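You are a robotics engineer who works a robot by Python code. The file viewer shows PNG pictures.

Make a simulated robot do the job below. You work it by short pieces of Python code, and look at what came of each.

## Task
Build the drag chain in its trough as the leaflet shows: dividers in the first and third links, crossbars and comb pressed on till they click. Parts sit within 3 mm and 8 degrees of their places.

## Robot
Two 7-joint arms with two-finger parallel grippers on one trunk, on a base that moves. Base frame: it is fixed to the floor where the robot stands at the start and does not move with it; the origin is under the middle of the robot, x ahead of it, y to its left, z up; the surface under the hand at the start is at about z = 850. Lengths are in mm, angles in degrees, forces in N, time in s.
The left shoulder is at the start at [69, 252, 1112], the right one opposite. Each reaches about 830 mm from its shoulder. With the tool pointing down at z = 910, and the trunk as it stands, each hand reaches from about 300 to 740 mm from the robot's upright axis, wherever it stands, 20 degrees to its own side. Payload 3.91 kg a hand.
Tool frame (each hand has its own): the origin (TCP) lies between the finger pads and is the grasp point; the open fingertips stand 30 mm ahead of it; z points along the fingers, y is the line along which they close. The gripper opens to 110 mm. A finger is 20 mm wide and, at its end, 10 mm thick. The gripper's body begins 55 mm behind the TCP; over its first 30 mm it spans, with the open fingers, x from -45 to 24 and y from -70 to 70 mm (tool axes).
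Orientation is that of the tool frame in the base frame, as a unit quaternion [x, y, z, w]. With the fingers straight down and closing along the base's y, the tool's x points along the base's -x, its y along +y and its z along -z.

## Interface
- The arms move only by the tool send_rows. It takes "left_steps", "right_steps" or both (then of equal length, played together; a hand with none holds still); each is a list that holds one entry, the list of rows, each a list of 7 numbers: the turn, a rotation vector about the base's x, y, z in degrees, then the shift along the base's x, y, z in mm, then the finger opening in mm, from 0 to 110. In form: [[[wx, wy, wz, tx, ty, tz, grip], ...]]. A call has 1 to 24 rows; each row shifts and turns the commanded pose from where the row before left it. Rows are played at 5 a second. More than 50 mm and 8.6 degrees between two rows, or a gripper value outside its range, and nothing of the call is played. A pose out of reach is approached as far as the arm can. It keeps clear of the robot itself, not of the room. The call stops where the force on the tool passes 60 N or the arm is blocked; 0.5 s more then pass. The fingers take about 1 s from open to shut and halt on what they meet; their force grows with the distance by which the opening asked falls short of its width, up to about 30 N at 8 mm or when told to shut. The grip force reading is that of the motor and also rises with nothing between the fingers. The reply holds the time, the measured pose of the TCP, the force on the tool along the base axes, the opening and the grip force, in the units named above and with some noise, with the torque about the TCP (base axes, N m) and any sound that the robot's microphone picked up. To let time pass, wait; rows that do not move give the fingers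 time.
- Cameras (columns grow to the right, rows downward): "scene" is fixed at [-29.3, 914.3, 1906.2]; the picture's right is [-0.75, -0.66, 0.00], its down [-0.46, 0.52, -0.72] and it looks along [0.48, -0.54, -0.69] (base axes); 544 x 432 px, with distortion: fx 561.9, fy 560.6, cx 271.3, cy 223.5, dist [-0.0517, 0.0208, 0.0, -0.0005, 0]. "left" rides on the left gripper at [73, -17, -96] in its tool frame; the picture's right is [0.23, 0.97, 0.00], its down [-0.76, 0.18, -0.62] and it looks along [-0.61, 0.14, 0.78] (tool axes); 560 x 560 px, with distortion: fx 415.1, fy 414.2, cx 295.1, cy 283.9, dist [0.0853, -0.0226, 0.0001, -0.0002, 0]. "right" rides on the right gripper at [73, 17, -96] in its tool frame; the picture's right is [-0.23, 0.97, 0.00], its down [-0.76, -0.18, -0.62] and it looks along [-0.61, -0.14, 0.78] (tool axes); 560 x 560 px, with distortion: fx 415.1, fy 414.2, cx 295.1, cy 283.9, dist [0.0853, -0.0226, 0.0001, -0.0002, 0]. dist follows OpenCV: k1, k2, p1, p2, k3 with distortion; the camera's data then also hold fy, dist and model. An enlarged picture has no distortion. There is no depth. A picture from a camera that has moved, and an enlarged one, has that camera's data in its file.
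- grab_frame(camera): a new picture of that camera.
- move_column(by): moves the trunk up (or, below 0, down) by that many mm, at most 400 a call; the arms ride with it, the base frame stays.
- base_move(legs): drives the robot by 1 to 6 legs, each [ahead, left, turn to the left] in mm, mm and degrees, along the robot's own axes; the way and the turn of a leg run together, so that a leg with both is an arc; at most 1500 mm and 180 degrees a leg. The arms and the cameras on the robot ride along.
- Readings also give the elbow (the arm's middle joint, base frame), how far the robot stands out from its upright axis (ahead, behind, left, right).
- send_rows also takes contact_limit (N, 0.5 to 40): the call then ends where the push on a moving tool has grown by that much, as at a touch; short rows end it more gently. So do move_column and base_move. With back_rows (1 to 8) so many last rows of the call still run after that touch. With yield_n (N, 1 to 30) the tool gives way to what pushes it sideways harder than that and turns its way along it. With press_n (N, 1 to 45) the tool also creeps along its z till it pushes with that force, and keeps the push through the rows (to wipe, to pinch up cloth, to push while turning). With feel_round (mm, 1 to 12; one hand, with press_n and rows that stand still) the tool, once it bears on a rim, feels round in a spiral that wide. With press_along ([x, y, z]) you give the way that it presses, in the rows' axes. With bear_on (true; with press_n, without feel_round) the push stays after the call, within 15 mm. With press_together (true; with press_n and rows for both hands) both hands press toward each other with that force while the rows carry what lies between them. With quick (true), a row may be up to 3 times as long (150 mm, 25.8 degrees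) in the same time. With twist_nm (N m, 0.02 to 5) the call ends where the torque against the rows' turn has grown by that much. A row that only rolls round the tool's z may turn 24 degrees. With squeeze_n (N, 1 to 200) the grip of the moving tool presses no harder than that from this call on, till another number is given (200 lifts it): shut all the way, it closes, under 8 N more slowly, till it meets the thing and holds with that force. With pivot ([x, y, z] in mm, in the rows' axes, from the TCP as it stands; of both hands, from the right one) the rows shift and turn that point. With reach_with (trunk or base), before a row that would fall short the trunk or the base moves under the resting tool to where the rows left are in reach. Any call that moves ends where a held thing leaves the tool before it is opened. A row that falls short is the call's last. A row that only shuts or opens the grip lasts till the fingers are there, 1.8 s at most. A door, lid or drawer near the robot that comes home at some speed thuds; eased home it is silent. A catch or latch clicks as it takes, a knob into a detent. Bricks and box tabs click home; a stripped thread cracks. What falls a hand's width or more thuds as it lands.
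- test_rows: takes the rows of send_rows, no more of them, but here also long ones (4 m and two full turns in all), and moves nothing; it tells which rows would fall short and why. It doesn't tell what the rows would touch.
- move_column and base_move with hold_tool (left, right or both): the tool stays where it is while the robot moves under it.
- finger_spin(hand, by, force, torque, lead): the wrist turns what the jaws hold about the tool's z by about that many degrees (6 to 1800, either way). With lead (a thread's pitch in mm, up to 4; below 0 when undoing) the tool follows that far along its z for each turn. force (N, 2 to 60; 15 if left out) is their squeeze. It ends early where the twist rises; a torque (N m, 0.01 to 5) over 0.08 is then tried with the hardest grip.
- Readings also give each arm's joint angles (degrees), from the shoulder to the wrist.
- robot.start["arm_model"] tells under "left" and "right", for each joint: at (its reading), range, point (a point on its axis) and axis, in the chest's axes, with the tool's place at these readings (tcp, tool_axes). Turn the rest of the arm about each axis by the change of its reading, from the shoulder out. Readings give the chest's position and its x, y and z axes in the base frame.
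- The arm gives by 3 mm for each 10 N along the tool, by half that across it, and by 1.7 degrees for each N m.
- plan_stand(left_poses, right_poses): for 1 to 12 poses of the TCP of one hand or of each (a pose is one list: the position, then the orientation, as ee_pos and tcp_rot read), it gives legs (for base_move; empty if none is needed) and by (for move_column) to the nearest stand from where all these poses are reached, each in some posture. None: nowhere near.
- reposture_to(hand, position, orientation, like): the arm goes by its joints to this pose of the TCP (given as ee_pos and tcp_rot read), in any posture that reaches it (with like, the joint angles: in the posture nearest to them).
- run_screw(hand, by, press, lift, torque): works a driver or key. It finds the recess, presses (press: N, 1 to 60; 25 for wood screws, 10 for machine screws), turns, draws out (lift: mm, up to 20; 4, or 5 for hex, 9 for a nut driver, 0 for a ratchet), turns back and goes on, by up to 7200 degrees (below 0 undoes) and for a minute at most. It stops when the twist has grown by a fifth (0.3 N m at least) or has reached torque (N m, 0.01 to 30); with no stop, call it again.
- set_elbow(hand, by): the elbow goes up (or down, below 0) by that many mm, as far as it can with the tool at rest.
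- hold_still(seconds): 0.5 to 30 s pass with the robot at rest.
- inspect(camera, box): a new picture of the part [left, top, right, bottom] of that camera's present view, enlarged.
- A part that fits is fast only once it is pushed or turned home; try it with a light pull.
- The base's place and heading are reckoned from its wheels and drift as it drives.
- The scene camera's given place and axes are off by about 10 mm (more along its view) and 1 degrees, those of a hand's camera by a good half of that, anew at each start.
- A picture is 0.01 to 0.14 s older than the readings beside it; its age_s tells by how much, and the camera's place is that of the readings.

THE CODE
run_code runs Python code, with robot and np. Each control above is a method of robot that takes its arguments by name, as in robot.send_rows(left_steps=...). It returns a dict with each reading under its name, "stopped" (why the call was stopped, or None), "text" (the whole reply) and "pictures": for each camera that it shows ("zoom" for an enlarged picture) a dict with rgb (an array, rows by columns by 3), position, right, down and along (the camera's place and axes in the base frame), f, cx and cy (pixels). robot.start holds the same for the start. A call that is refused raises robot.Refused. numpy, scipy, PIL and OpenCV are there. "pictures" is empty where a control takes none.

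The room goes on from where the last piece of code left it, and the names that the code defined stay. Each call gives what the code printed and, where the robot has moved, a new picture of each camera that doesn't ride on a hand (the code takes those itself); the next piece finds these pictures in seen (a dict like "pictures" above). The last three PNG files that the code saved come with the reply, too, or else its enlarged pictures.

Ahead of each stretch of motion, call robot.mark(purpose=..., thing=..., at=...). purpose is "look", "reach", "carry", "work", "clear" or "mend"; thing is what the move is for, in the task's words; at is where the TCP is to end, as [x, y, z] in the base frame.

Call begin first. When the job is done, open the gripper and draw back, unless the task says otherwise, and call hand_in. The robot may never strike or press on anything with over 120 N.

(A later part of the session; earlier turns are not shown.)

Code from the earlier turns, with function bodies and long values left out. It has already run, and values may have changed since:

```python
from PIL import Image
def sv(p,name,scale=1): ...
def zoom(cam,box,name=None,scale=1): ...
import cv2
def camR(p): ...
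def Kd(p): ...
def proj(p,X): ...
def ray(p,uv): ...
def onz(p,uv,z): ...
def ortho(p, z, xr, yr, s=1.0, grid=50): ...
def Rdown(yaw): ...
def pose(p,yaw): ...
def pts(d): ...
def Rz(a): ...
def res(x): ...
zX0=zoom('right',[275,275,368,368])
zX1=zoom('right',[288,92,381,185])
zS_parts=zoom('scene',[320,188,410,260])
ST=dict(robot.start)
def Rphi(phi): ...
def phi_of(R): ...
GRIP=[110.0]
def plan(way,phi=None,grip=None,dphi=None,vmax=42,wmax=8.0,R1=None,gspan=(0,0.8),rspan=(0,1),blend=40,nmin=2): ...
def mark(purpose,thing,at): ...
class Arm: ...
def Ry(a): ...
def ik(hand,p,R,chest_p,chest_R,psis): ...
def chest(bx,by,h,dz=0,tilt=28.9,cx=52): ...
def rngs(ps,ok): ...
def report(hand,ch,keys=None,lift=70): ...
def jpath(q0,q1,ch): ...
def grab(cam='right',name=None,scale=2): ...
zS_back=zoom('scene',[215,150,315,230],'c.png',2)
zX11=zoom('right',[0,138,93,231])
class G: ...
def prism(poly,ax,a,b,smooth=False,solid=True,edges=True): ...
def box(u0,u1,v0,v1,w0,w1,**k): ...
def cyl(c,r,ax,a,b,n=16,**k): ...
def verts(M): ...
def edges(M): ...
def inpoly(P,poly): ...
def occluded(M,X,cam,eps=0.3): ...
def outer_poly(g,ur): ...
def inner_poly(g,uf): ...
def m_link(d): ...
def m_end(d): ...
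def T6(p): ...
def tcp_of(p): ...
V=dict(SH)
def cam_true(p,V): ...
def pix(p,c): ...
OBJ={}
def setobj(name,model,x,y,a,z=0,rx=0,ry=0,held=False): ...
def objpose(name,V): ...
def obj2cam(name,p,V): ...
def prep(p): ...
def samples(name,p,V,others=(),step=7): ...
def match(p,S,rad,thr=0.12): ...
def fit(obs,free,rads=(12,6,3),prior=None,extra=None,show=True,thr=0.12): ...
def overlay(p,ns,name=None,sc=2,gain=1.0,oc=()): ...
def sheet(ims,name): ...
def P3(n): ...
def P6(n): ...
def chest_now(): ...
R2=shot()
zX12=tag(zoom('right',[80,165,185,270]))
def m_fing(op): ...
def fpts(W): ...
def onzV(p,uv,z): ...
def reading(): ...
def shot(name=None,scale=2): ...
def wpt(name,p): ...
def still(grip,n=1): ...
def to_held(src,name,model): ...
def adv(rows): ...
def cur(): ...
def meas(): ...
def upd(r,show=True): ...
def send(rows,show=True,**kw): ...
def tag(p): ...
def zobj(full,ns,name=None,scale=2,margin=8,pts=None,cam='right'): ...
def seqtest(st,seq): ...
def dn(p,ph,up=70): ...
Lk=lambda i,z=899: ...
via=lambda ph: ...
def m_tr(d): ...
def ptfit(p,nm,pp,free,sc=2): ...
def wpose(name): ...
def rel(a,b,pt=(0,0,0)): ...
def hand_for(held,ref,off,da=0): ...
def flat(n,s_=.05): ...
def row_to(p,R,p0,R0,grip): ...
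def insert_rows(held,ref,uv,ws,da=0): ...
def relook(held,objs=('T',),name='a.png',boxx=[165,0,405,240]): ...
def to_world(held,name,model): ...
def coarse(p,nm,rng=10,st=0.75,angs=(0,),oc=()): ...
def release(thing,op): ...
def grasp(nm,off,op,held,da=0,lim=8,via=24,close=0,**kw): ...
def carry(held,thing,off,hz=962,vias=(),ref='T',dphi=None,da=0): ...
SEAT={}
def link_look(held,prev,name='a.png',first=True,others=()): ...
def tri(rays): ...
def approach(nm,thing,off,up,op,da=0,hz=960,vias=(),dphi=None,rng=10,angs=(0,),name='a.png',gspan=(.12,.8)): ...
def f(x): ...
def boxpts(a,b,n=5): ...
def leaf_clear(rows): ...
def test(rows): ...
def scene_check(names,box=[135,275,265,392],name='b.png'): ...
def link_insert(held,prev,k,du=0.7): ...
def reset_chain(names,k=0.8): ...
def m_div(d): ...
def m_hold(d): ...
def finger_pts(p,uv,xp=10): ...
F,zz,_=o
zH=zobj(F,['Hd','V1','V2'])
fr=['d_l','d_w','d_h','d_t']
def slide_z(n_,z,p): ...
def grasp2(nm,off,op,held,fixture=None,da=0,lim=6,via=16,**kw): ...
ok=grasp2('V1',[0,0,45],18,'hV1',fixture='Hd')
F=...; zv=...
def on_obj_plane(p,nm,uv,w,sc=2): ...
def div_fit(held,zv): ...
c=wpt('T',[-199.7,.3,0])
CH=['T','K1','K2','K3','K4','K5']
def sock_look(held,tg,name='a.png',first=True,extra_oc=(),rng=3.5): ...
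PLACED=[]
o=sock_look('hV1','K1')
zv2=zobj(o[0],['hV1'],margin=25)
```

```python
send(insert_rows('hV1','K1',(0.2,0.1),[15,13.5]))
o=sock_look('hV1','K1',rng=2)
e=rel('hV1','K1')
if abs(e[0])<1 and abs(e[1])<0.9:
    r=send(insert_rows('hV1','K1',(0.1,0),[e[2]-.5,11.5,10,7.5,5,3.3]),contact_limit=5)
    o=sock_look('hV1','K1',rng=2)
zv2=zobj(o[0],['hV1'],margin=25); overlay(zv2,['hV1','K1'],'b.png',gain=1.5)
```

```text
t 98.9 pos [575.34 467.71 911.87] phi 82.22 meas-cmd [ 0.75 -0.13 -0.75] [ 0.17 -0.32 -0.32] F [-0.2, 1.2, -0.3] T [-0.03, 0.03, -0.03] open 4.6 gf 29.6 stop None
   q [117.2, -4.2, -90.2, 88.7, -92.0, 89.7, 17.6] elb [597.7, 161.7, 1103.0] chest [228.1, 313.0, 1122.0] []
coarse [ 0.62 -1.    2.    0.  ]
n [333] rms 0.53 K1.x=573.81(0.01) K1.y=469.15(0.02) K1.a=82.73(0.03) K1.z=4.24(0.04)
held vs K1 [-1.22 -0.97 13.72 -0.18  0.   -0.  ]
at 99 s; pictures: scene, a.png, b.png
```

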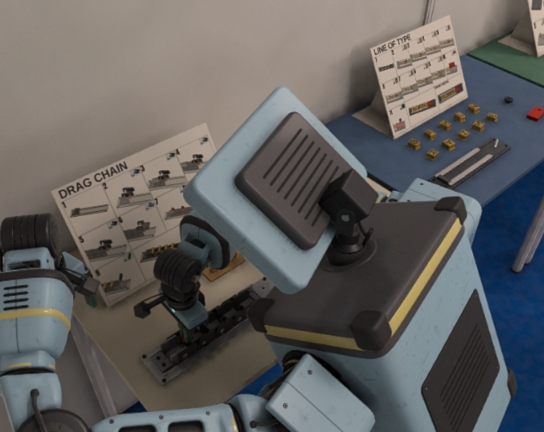

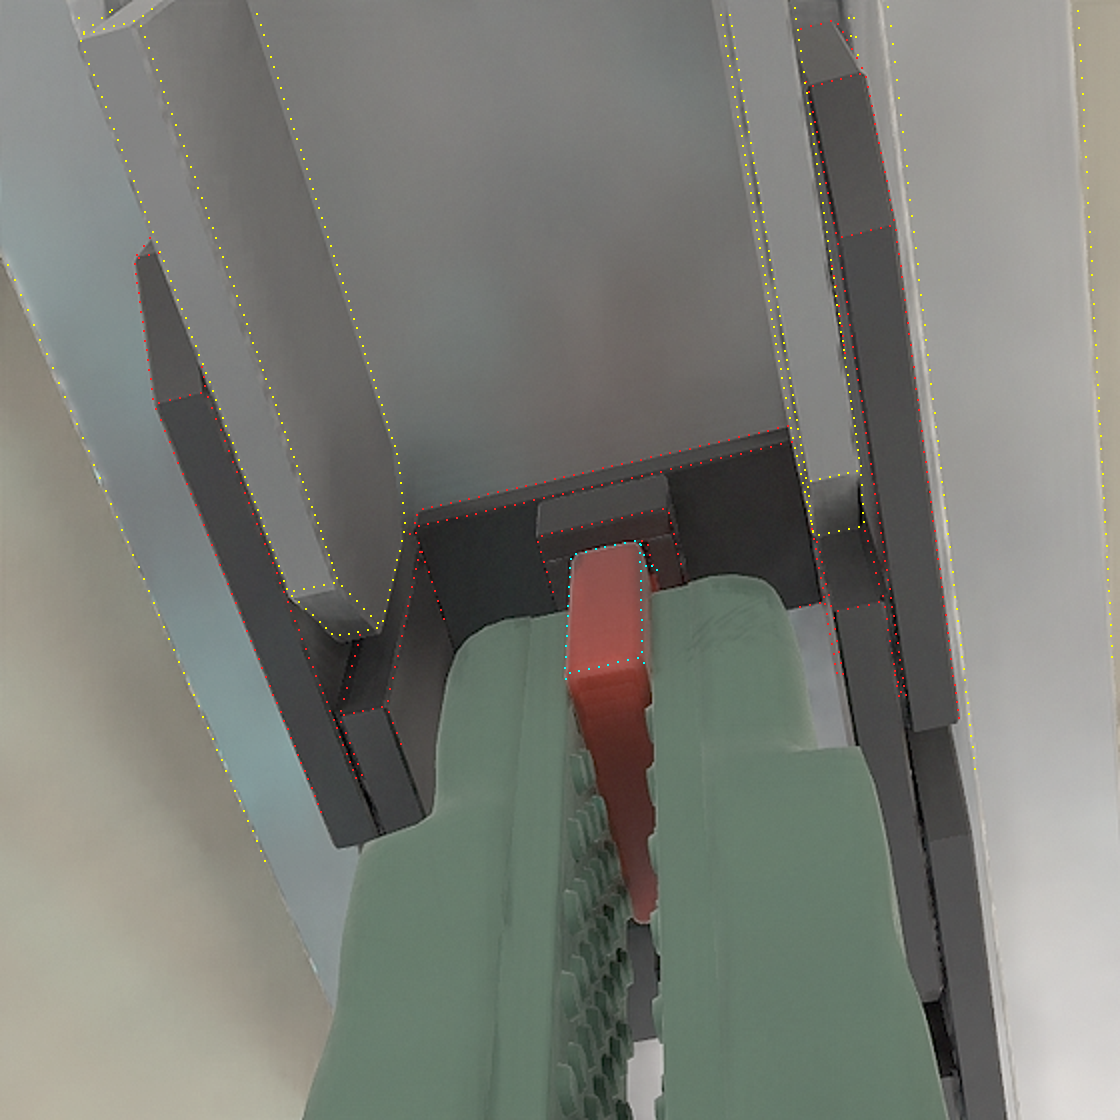

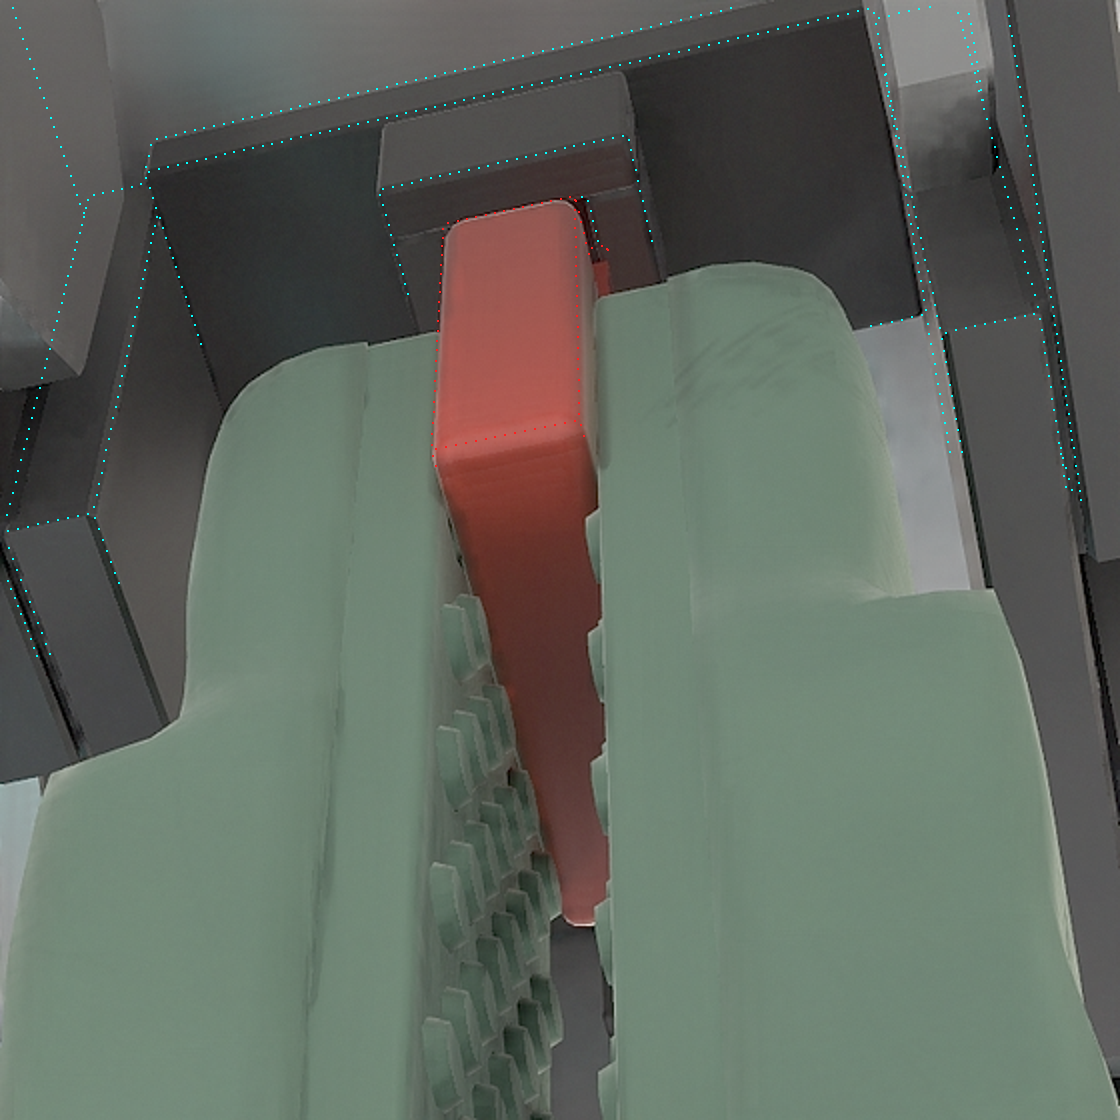

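```python
r=send(insert_rows('hV1','K1',(0,-0.15),[13.3,12.6,11.6,10.3,8,5.5,3.4],da=-0.3),contact_limit=5)
o=sock_look('hV1','K1',rng=2)
zv2=zobj(o[0],['hV1'],margin=25); overlay(zv2,['hV1','K1'],'b.png',gain=1.5)
```

```text
t 100.6 pos [572.64 468.34 901.93] phi 82.17 meas-cmd [-1.28 -0.81 -0.38] [ 0.21 -0.33 -0.25] F [-0.1, 1.9, 0.6] T [-0.01, -0.04, 0.0] open 4.6 gf 30.0 stop None
   q [116.4, -4.3, -90.9, 88.7, -92.8, 89.0, 17.8] elb [594.3, 159.7, 1100.3] chest [228.1, 313.0, 1122.0] []
coarse [0.59 0.   0.   0.  ]
n [242] rms 0.48 K1.x=574.03(0.01) K1.y=469.27(0.02) K1.a=82.58(0.03) K1.z=3.39(0.04)
held vs K1 [-0.15  0.06  4.24 -0.16 -0.    0.  ]
at 101 s; pictures: scene, a.png, b.png
```

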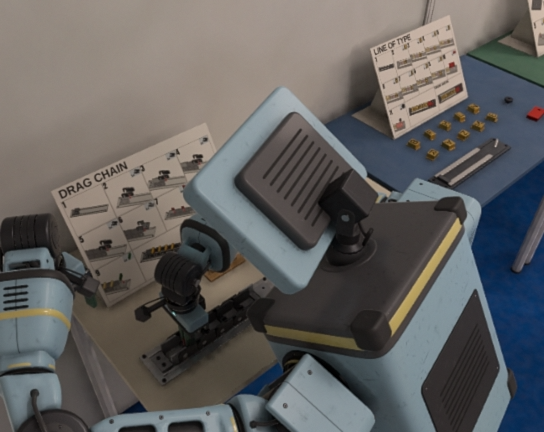

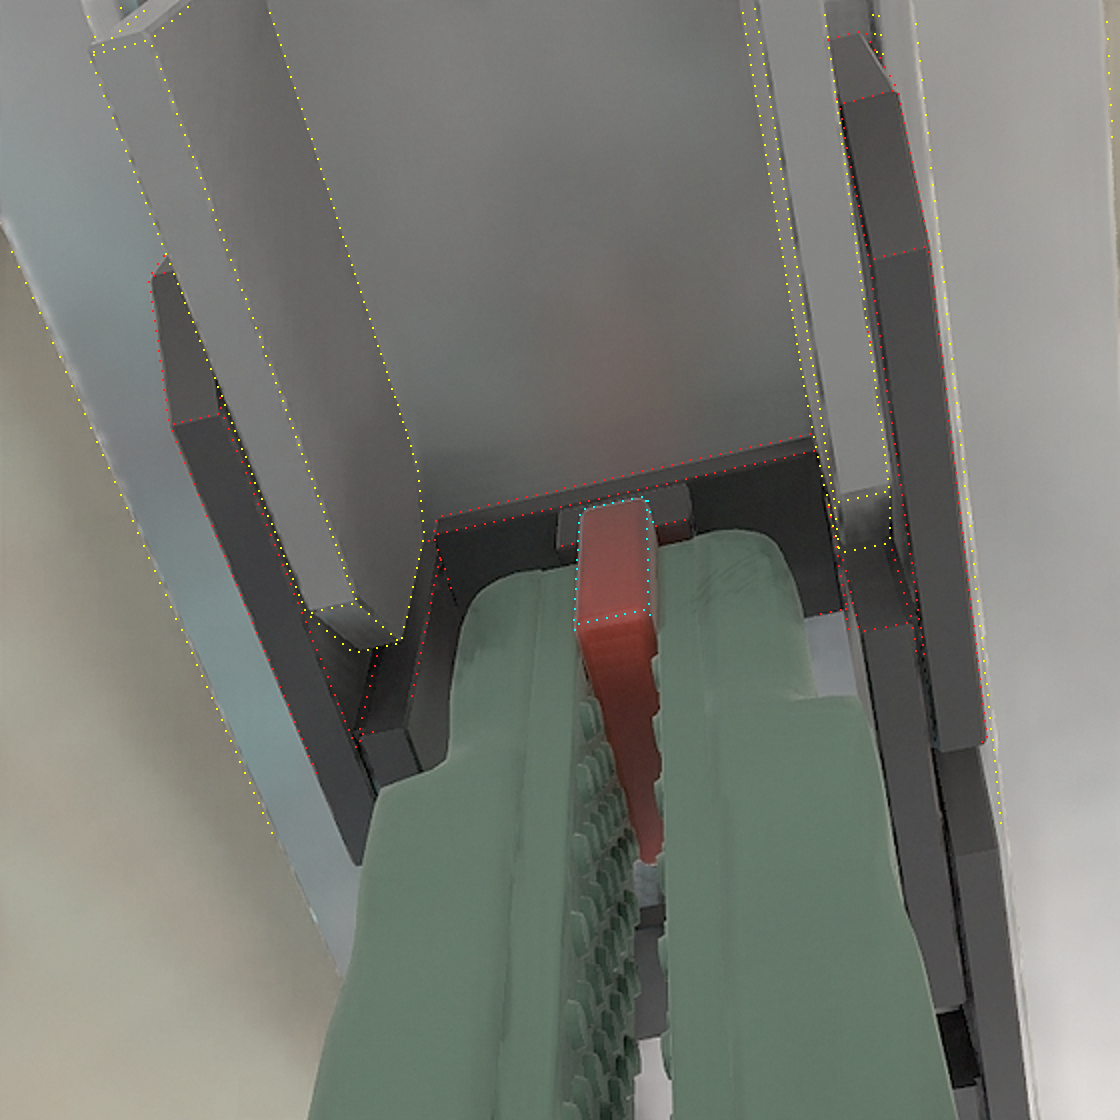

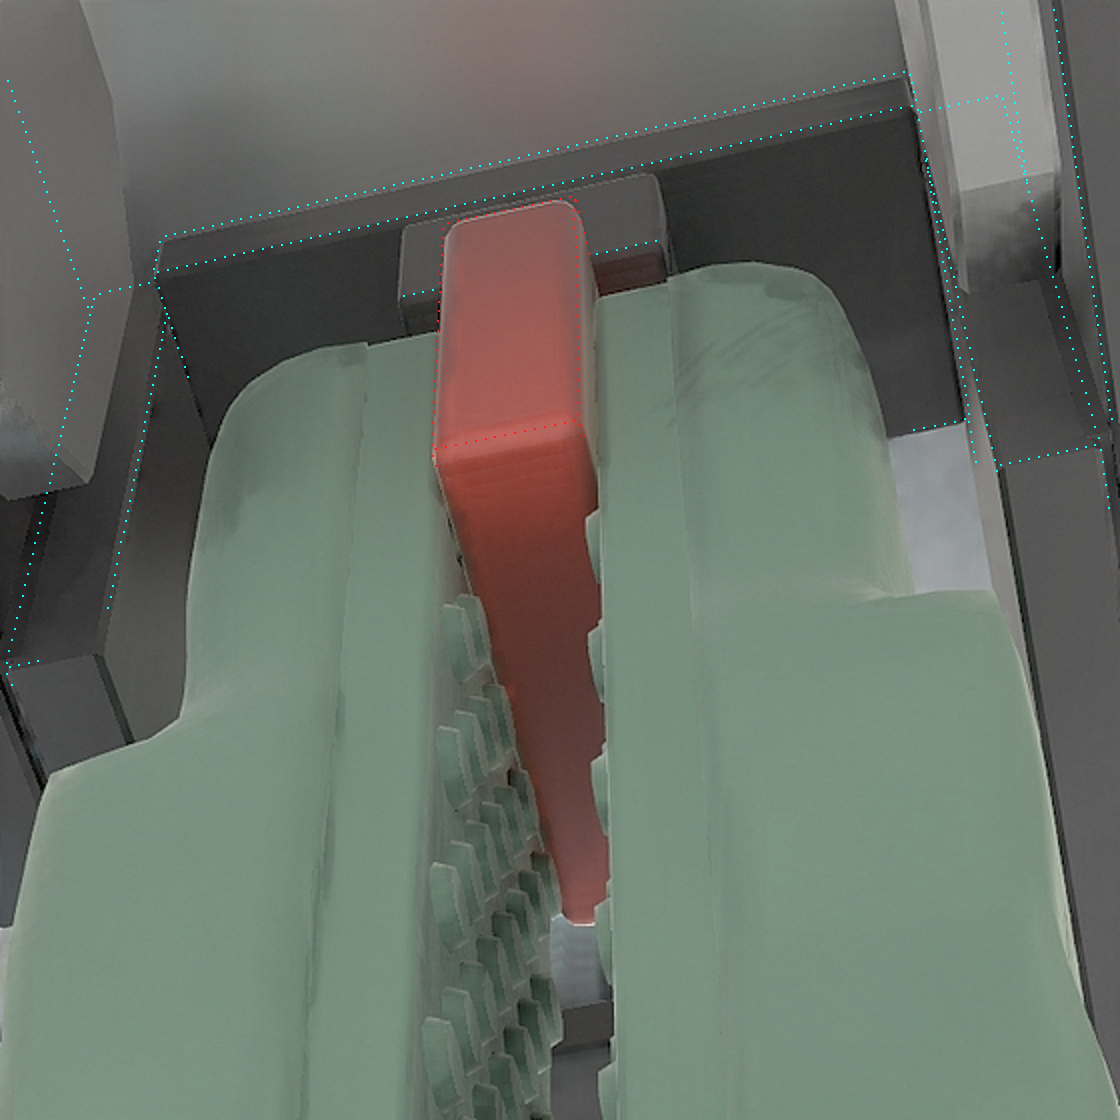

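```python
def dz(steps,g=None): return [[0,0,0,0,0,float(s_),GRIP[0] if g is None else g] for s_ in steps]
p,_=cur(); mark('work','first divider',p-[0,0,1])
r=send(dz([-1.2,-1.0,0,0]))
o=sock_look('hV1','K1',rng=2)
```

```text
t 101.5 pos [572.57 468.35 901.86] phi 82.17 meas-cmd [-1.35 -0.8   1.75] [ 0.21 -0.35 -0.26] F [-0.8, -0.7, 4.7] T [0.02, 0.01, 0.01] open 4.6 gf 30.0 stop None
   q [116.4, -4.3, -91.0, 88.7, -92.8, 89.0, 17.8] elb [594.3, 159.7, 1100.3] chest [227.9, 312.9, 1122.1] ['right_mean force: [0.04, -0.01, 4.89]']
coarse [0.5 0.  1.  0. ]
n [229] rms 0.47 K1.x=574.02(0.01) K1.y=469.28(0.02) K1.a=82.56(0.03) K1.z=1.27(0.04)
held vs K1 [-0.16  0.04  4.17 -0.13 -0.    0.  ]
at 102 s; pictures: scene, a.png
```

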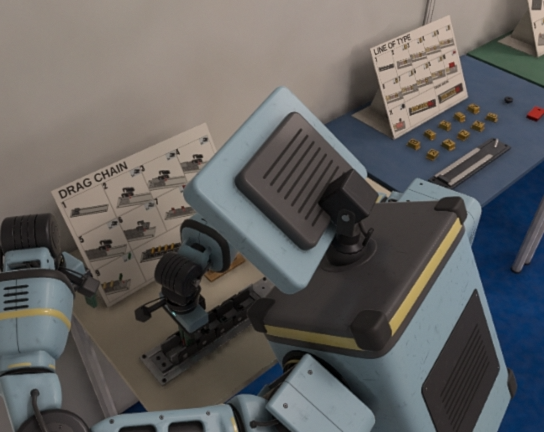

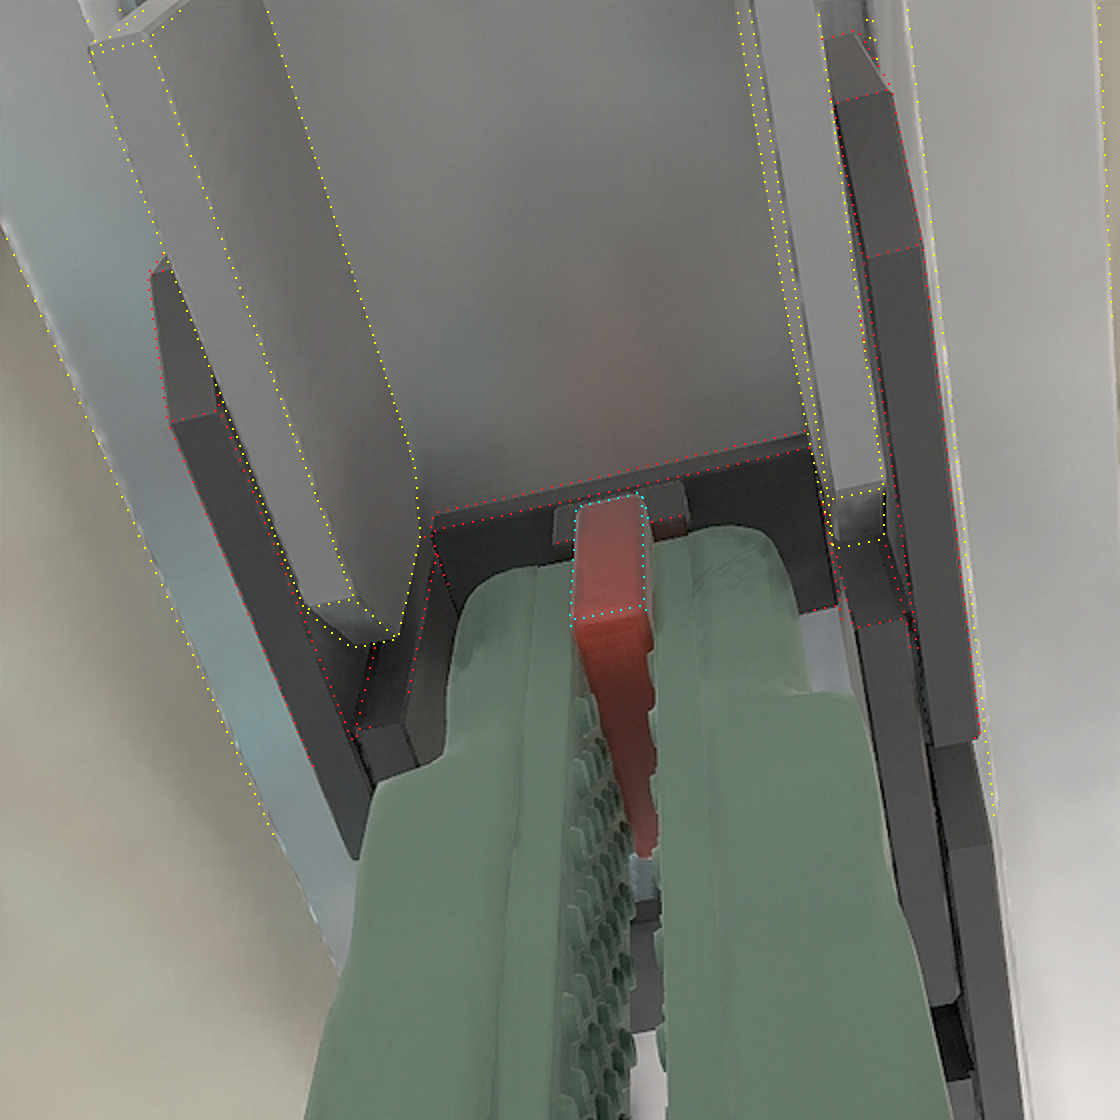

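```python
to_world('hV1','P1',m_div); PLACED.append('P1')
def release2(thing,op,up):
    p,_=cur(); mark('clear',thing,[p[0],p[1],p[2]+45]); send(dz([up],op)+still(op))
release2('first divider',12,1.8)
o=approach('V2','second divider',[0,0,45],32,24,hz=948,rng=4,gspan=(.2,.9))
F,zz,_=o; zH=zobj(F,['Hd','V2'])
coarse(F,'Hd',rng=3,st=.5,oc=['V2']); fit([(zH,['Hd'],['V2'])],P3('Hd')+['Hd.z'],rads=(6,4,3))
slide_z('V2',V['Hd.z']+V['h_h'],F); fit([(zz,['V2'],['Hd'])],P3('V2'),rads=(6,4,3)); print(rel('V2','Hd'))
zoom('scene',[150,295,240,367],'b.png',2)
```

```text
t 102.0 pos [573.15 468.29 901.13] phi 82.21 meas-cmd [-0.77 -0.86 -0.77] [ 0.15 -0.33 -0.21] F [0.0, -0.1, -0.5] T [0.01, 0.02, -0.01] open 12.0 gf 0.1 stop None
   q [116.3, -4.3, -91.1, 88.7, -92.9, 88.9, 17.8] elb [595.3, 159.4, 1097.7] chest [228.2, 313.1, 1122.0] []
leaflet clearance 32.9
10 rows: every row is in reach
t 104.4 pos [682.25 219.01 933.11] phi 82.13 meas-cmd [ 1.08 -0.3  -1.1 ] [ 0.11  0.12 -0.02] F [0.9, -0.4, -0.1] T [0.01, -0.01, -0.02] open 23.9 gf 0.1 stop None
   q [118.3, 36.6, -87.4, 105.8, -89.7, 92.2, -6.1] elb [579.5, -72.5, 1109.5] chest [228.0, 314.2, 1120.9] []
coarse [ 0.8 -1.  -1.   0. ]
n [257] rms 0.49 V2.x=680.53(0.01) V2.y=219.05(0.03) V2.a=82.05(0.03) V2.z=9.38(0.07)
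coarse [ 0.51 -1.5  -1.    0.  ]
n [240] rms 0.35 Hd.x=684.30(0.01) Hd.y=247.80(0.04) Hd.a=82.26(0.02) Hd.z=0.40(0.06)
n [237] rms 0.52 V2.x=680.29(0.00) V2.y=218.34(0.01) V2.a=82.26(0.03)
[-29.73   0.02   6.95  -0.01   0.     0.  ]
at 104 s; pictures: scene, a.png, b.png
```

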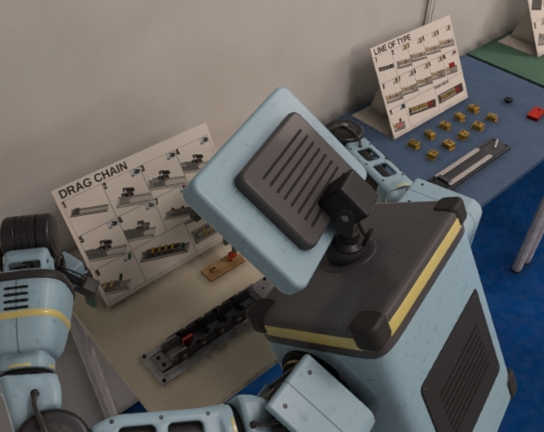

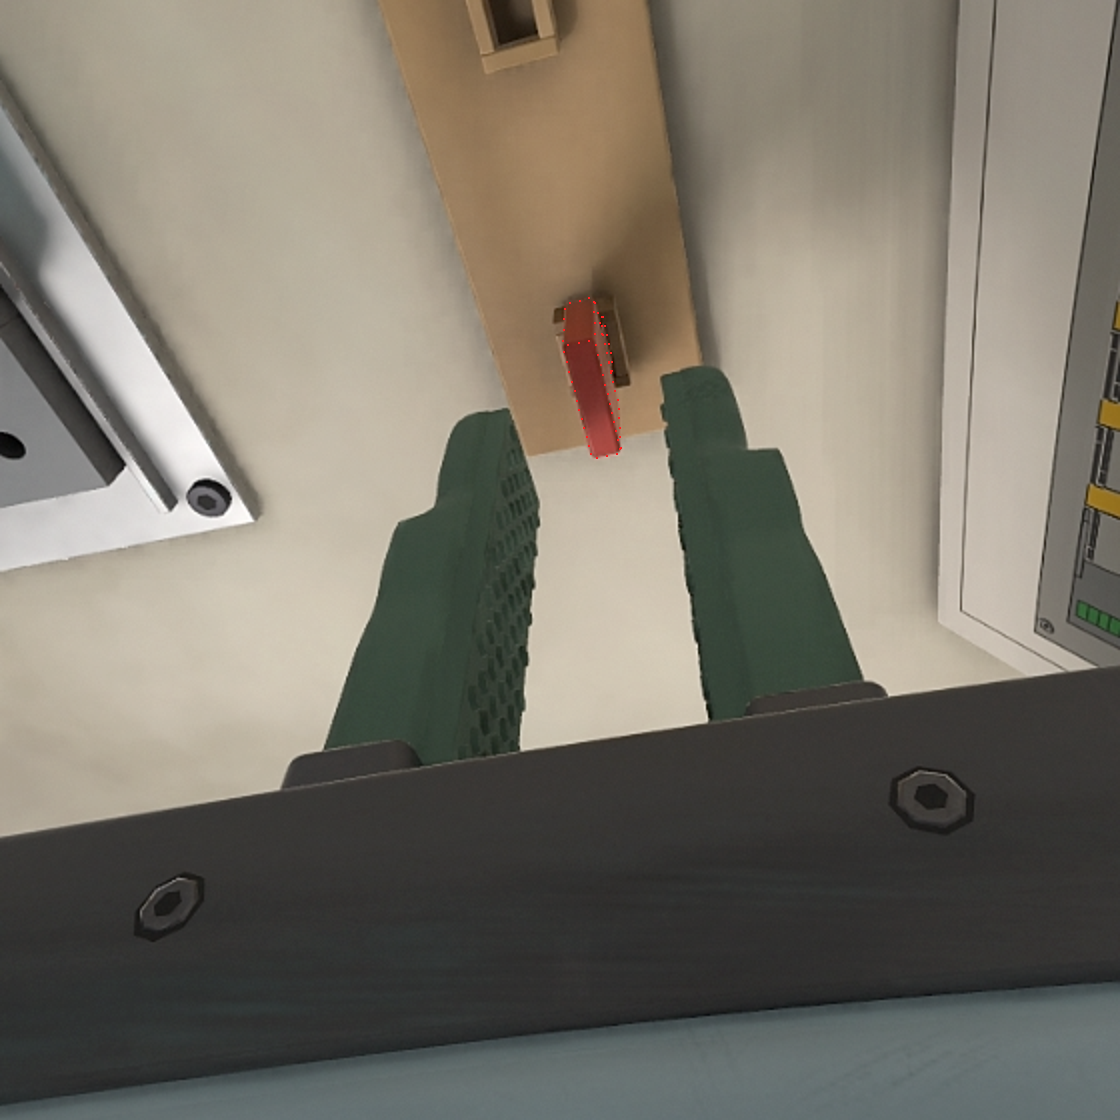

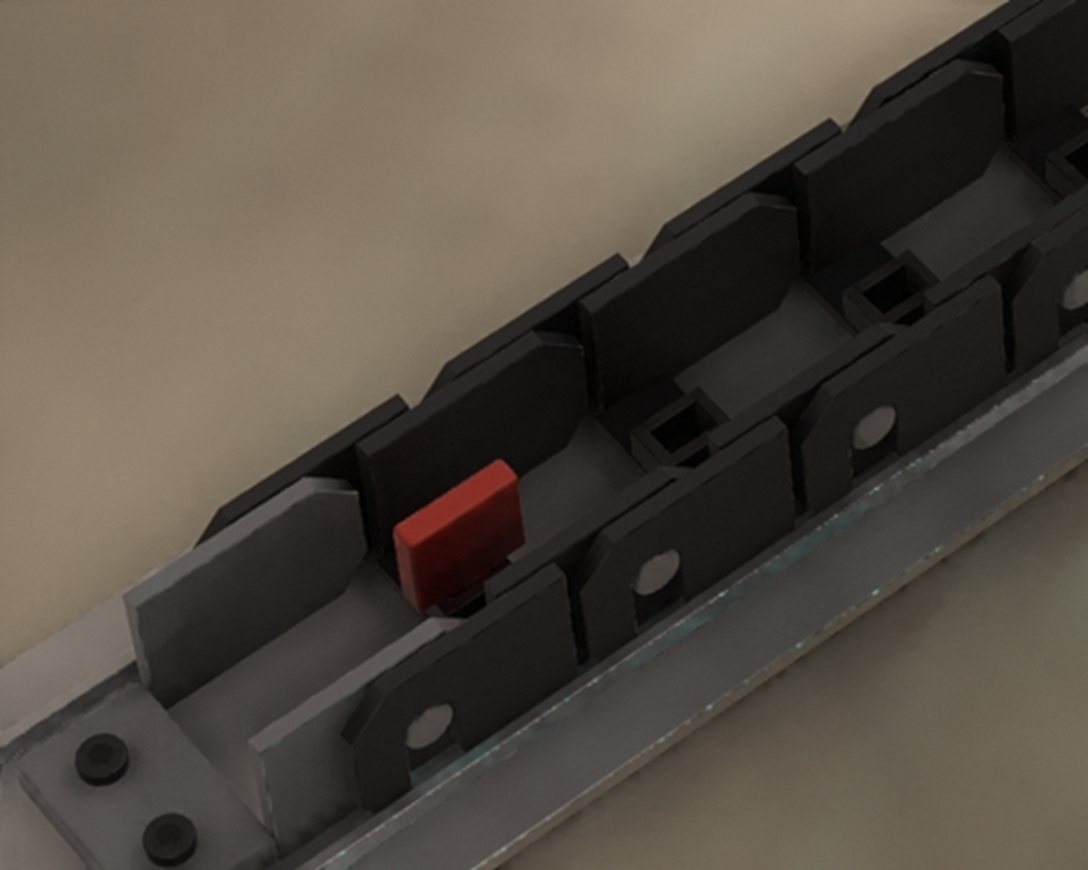

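```python
def carry(held,thing,off,hz=962,vias=(),ref='T',dphi=None,da=0):
    p,_=cur(); pre,R=hand_for(held,ref,off,da); last=np.array(vias[-1]) if len(vias) else p; d=(last-pre)*[1,1,0]; d/=np.linalg.norm(d)
    way=[[p[0],p[1],hz]]+list(vias)+[[pre[0]+d[0]*6,pre[1]+d[1]*6,max(hz,pre[2]+18)],pre+[0,0,3]]
    rows=plan(way,R1=R,blend=25,rspan=(.07,.93),dphi=dphi,vmax=45)+dz([-1.8,-0.9,-0.3]); r=test(rows)
    if 'every row' not in r['text']: return None
    mark('carry',thing,pre-[0,0,off[2]-SEAT.get(held[:2],0)]); return send(rows)
ok=grasp2('V2',[0,0,45],18,'hV2',fixture='Hd')
if ok:
    F=shot(); zv=zobj(F,['hV2'],margin=25); V['hV2.z']=856.65-ST['meas'][0][2]; print(V['hV2.z']); div_fit('hV2',zv); V['hV2.x']-=0.3; V['hV2.y']+=0.15; V['hV2.a']=0
    overlay(zv,['hV2'],'b.png',gain=1.3)
    for o_ in CH+PLACED: V[o_+'.z']+=1.9
    r=carry('hV2','second divider',[0,0,15.5],ref='K3',hz=955)
    o=sock_look('hV2','K3')
```

```text
t 106.4 pos [680.84 218.04 901.03] phi 82.10 meas-cmd [ 0.55 -0.3  -0.98] [ 0.09  0.1  -0.16] F [0.6, 0.7, -0.1] T [-0.03, 0.04, 0.01] open 18.0 gf 0.1 stop None
   q [115.3, 36.7, -88.9, 106.0, -93.0, 89.7, -6.0] elb [578.0, -73.0, 1092.8] chest [227.9, 314.2, 1120.9] []
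n [102] rms 0.37 Hd.x=684.73(0.03) Hd.y=248.23(0.08) Hd.a=82.87(0.08) Hd.z=0.38(0.07)
n [53] rms 0.33 V2.x=680.83(0.02) V2.y=218.37(0.07) V2.a=82.19(0.14)
t 106.9 pos [680.89 217.99 900.93] phi 82.10 meas-cmd [ 0.6  -0.35 -1.08] [ 0.08  0.1  -0.16] F [-0.8, 0.3, -0.1] T [-0.02, 0.0, -0.01] open 4.8 gf 30.3 stop None
   q [115.3, 36.7, -88.9, 106.0, -93.0, 89.7, -6.0] elb [578.0, -73.0, 1092.8] chest [227.9, 314.2, 1120.9] ['right_mean force: [0.34, 0.05, 0.0]']
expected in hand [  0.1   -0.53 -45.01  -0.07   0.    -0.  ]
-44.280938186403546
n [55] rms 0.29 hV2.x=0.34(0.01) hV2.y=-0.10(0.01)
leaflet clearance 19.8
12 rows: every row is in reach
t 109.4 pos [558.66 370.89 913.22] phi 81.65 meas-cmd [-1.04  0.24  0.6 ] [ 0.18 -0.21 -0.19] F [-0.2, 1.2, -0.4] T [0.06, 0.02, 0.0] open 4.8 gf 29.9 stop None
   q [117.8, 12.1, -90.5, 110.4, -91.6, 89.6, 23.5] elb [611.3, 64.0, 1104.5] chest [227.9, 314.2, 1121.3] []
coarse [0.63 0.5  0.5  0.  ]
n [329] rms 0.50 K3.x=560.12(0.01) K3.y=370.84(0.02) K3.a=82.26(0.03) K3.z=2.84(0.04)
held vs K3 [-0.21  0.44 15.83 -0.42 -0.   -0.  ]
at 109 s; pictures: scene, b.png, a.png
```

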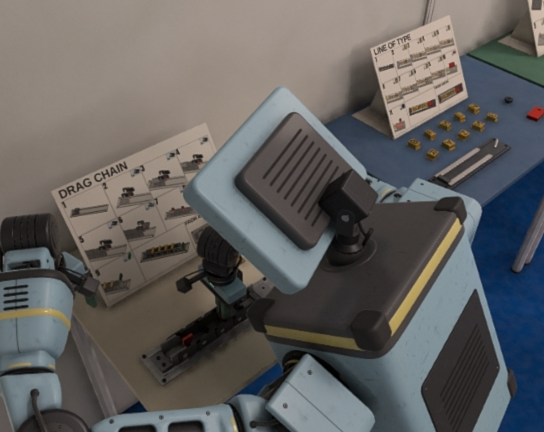

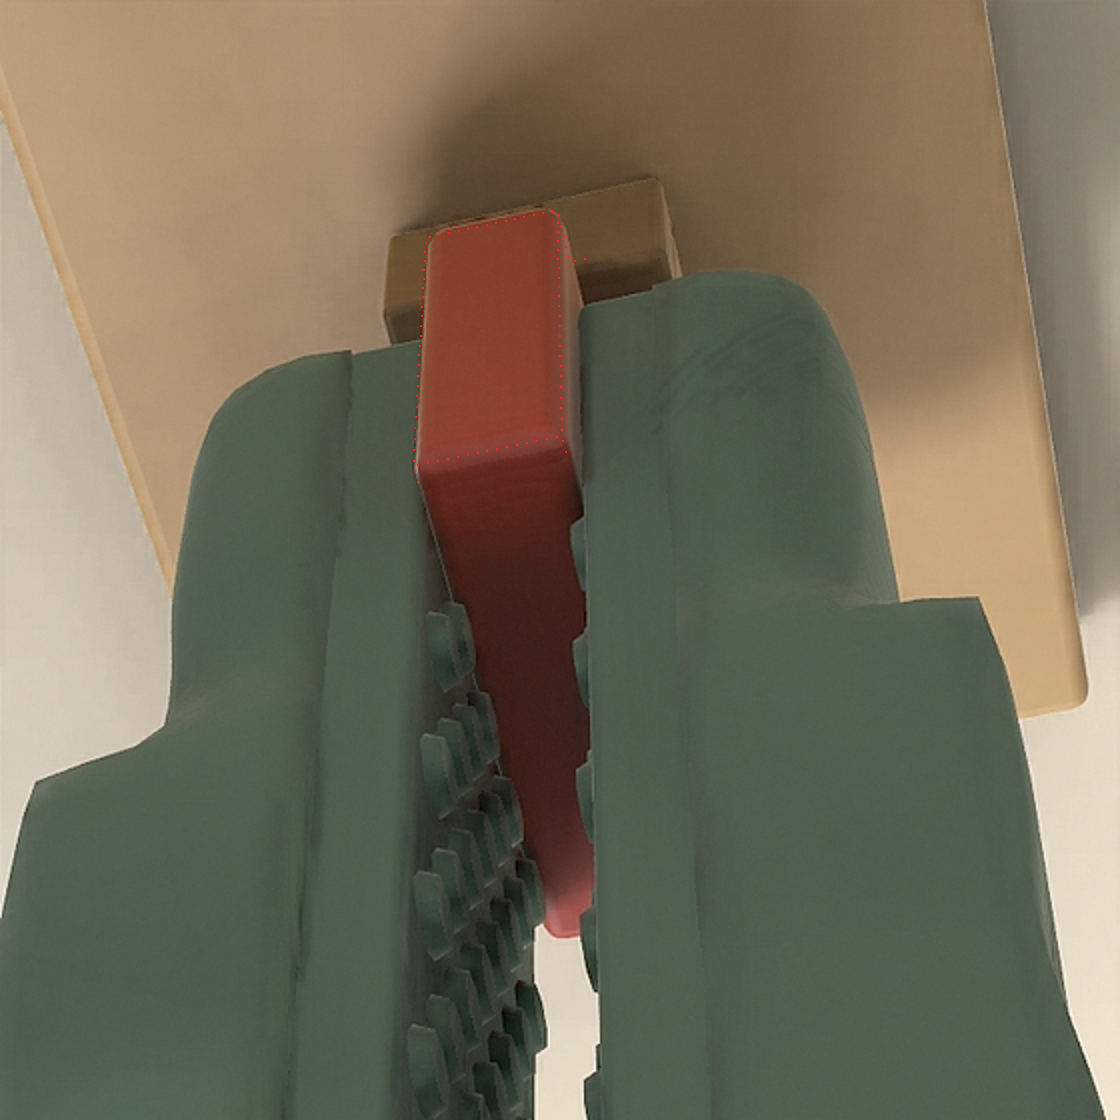

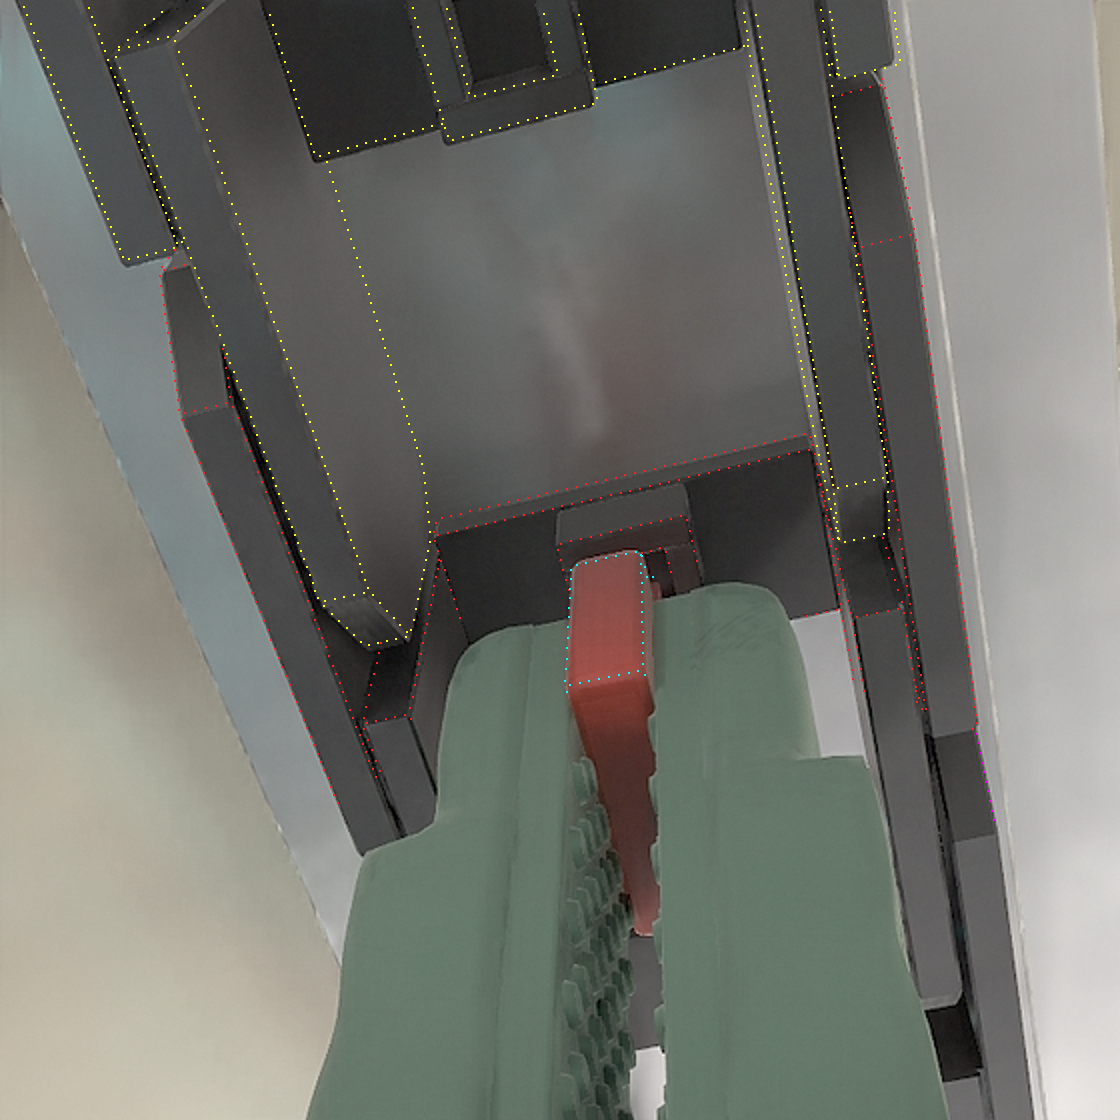

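```python
r=send(insert_rows('hV2','K3',(0,0.1),[14.3,12.8,11.5,10,7.5,5,3.2,1.5],da=-0.2)+dz([0]),contact_limit=6)
o=sock_look('hV2','K3',rng=2)
```

```text
t 111.8 pos [560.69 370.45 901.26] phi 82.11 meas-cmd [ 0.62 -0.36  2.97] [ 0.18 -0.27  0.05] F [-0.1, 0.0, 0.5] T [0.01, -0.01, -0.02] open 4.8 gf 29.8 stop stopped in row 9 (right hand): the force on the tool changed by as much as was asked; the commanded pose now lies on the row's line, as far along as the tool got
   q [116.7, 12.2, -91.5, 110.2, -93.0, 88.8, 22.8] elb [610.0, 64.7, 1096.5] chest [227.8, 314.2, 1121.3] ["stopped in row 9 (right hand): the force on the tool changed by as much as was asked; the commanded pose now lies on the row's line, as far along as the tool got"]
coarse [0.65 0.   0.   0.  ]
n [284] rms 0.53 K3.x=560.56(0.02) K3.y=370.92(0.02) K3.a=82.04(0.03) K3.z=3.28(0.04)
held vs K3 [-0.41 -0.14  4.03  0.02 -0.    0.  ]
at 112 s; pictures: scene, a.png
```

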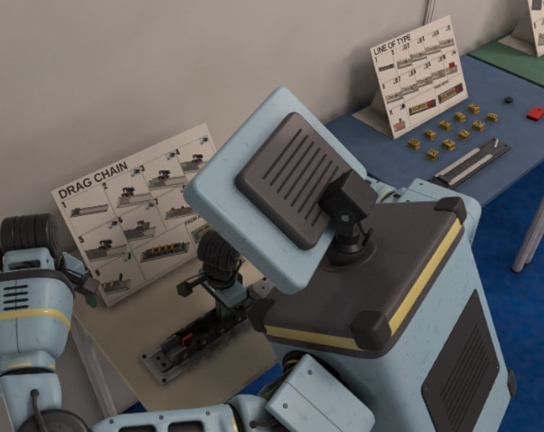

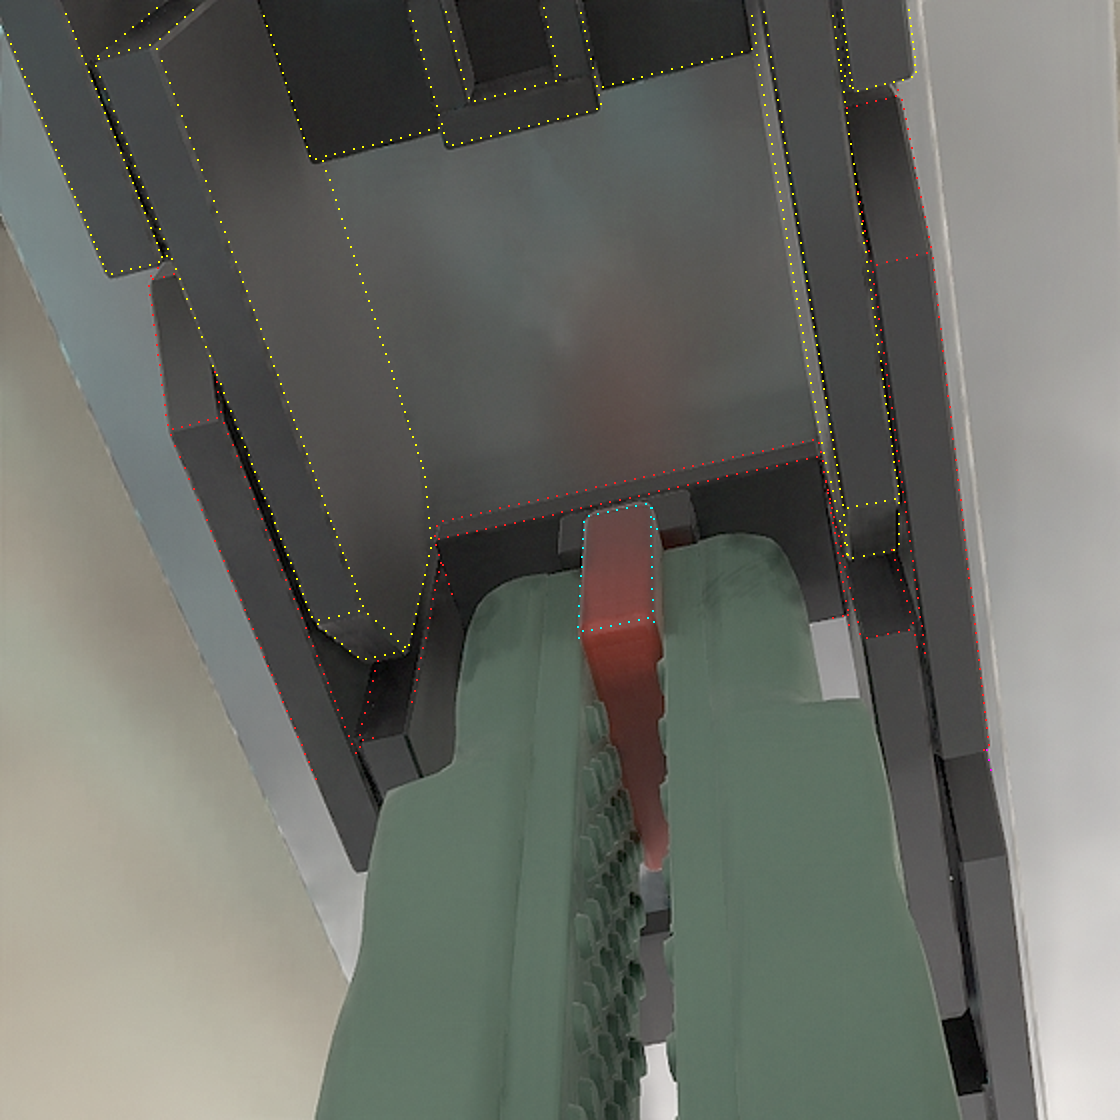

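```python
to_world('hV2','P3',m_div); PLACED.append('P3')
V.update(x_u=7,x_v=26.5,x_t=6,x_f=6,x_fu=5,x_fo=17.5,x_fi=14.5,x_c=1.2,x_cz=2)
XS=['x_u','x_v','x_t','x_f','x_fu','x_fo','x_fi','x_c','x_cz']
def m_bar(d):
    g=G(d); return [box(-g.x_u,g.x_u,-g.x_v,g.x_v,g.x_f,g.x_f+g.x_t)]+[prism([(s_*g.x_fi,0),(s_*(g.x_fo-g.x_c),0),(s_*g.x_fo,g.x_cz),(s_*g.x_fo,g.x_f),(s_*g.x_fi,g.x_f)],0,-g.x_fu,g.x_fu) for s_ in (1,-1)]
def bar_init(n_,p,a,b,sc=2):
    e=onzV(p,np.array([a,b])/sc,861.7); c=e.mean(0); d=e[1]-e[0]; setobj(n_,m_bar,c[0],c[1],(np.degrees(np.arctan2(d[1],d[0]))+90)%180)
bar_init('X1',R2,(215,368),(315,512)); bar_init('X2',zX0,(386,270),(742,474)); bar_init('X3',zX0,(423,980),(738,782)); bar_init('X4',zS_back,(692,127),(747,236))
for n_,p in (('X1',zX12),('X2',zX0),('X3',zX0),('X4',zS_back)): fit([(p,[n_])],P3(n_),rads=(12,6))
setobj('X1b',m_bar,V['X1.x'],V['X1.y'],V['X1.a']); setobj('X1c',m_bar,V['X1.x'],V['X1.y'],V['X1.a'])
XO=[(zX12,['X1']),(zX11,['X1']),(zX1,['X1b']),(zS_parts,['X1c']),(zX0,['X2','X3']),(zS_back,['X4'])]
fit(XO,sum([P3(n_) for n_ in ('X1','X1b','X1c','X2','X3','X4')],[])+XS,rads=(6,4,3),prior={k:(V[k],.5) for k in XS})
sheet([overlay(zX12,['X1'],sc=1.5),overlay(zX11,['X1'],sc=1.5)],'a.png'); overlay(zX0,['X2','X3'],'b.png')
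im=Image.fromarray(zS_parts['rgb']).crop((370,125,520,230)).resize((1200,840),Image.BICUBIC); im.save('c.png')
```

```text
n [226] rms 0.80 X1.x=462.91(0.02) X1.y=-191.62(0.01) X1.a=93.24(0.05)
n [128] rms 0.62 X2.x=678.80(0.04) X2.y=-244.69(0.04) X2.a=129.77(0.10)
n [78] rms 0.58 X3.x=761.33(0.04) X3.y=-259.95(0.04) X3.a=30.11(0.13)
n [43] rms 0.52 X4.x=842.44(0.12) X4.y=-160.39(0.10) X4.a=58.10(0.28)
n [257, 199, 127, 73, 136, 85, 50] rms 0.37 X1.x=461.92(0.02) X1.y=-190.77(0.02) X1.a=93.67(0.02) X1b.x=461.64(0.02) X1b.y=-190.90(0.01) X1b.a=93.84(0.03) X1c.x=461.98(0.06) X1c.y=-191.45(0.06) X1c.a=93.84(0.18) X2.x=677.34(0.04) X2.y=-244.65(0.02) X2.a=129.97(0.05) X3.x=759.45(0.04) X3.y=-259.37(0.03) X3.a=29.74(0.07) X4.x=841.17(0.10) X4.y=-158.66(0.09) X4.a=57.96(0.21) x_u=6.92(0.01) x_v=26.08(0.01) x_t=5.61(0.02) x_f=7.70(0.04) x_fu=5.76(0.02) x_fo=17.59(0.02) x_fi=13.63(0.02) x_c=1.46(0.07) x_cz=1.81(0.08)
at 112 s; pictures: a.png, b.png, c.png
```

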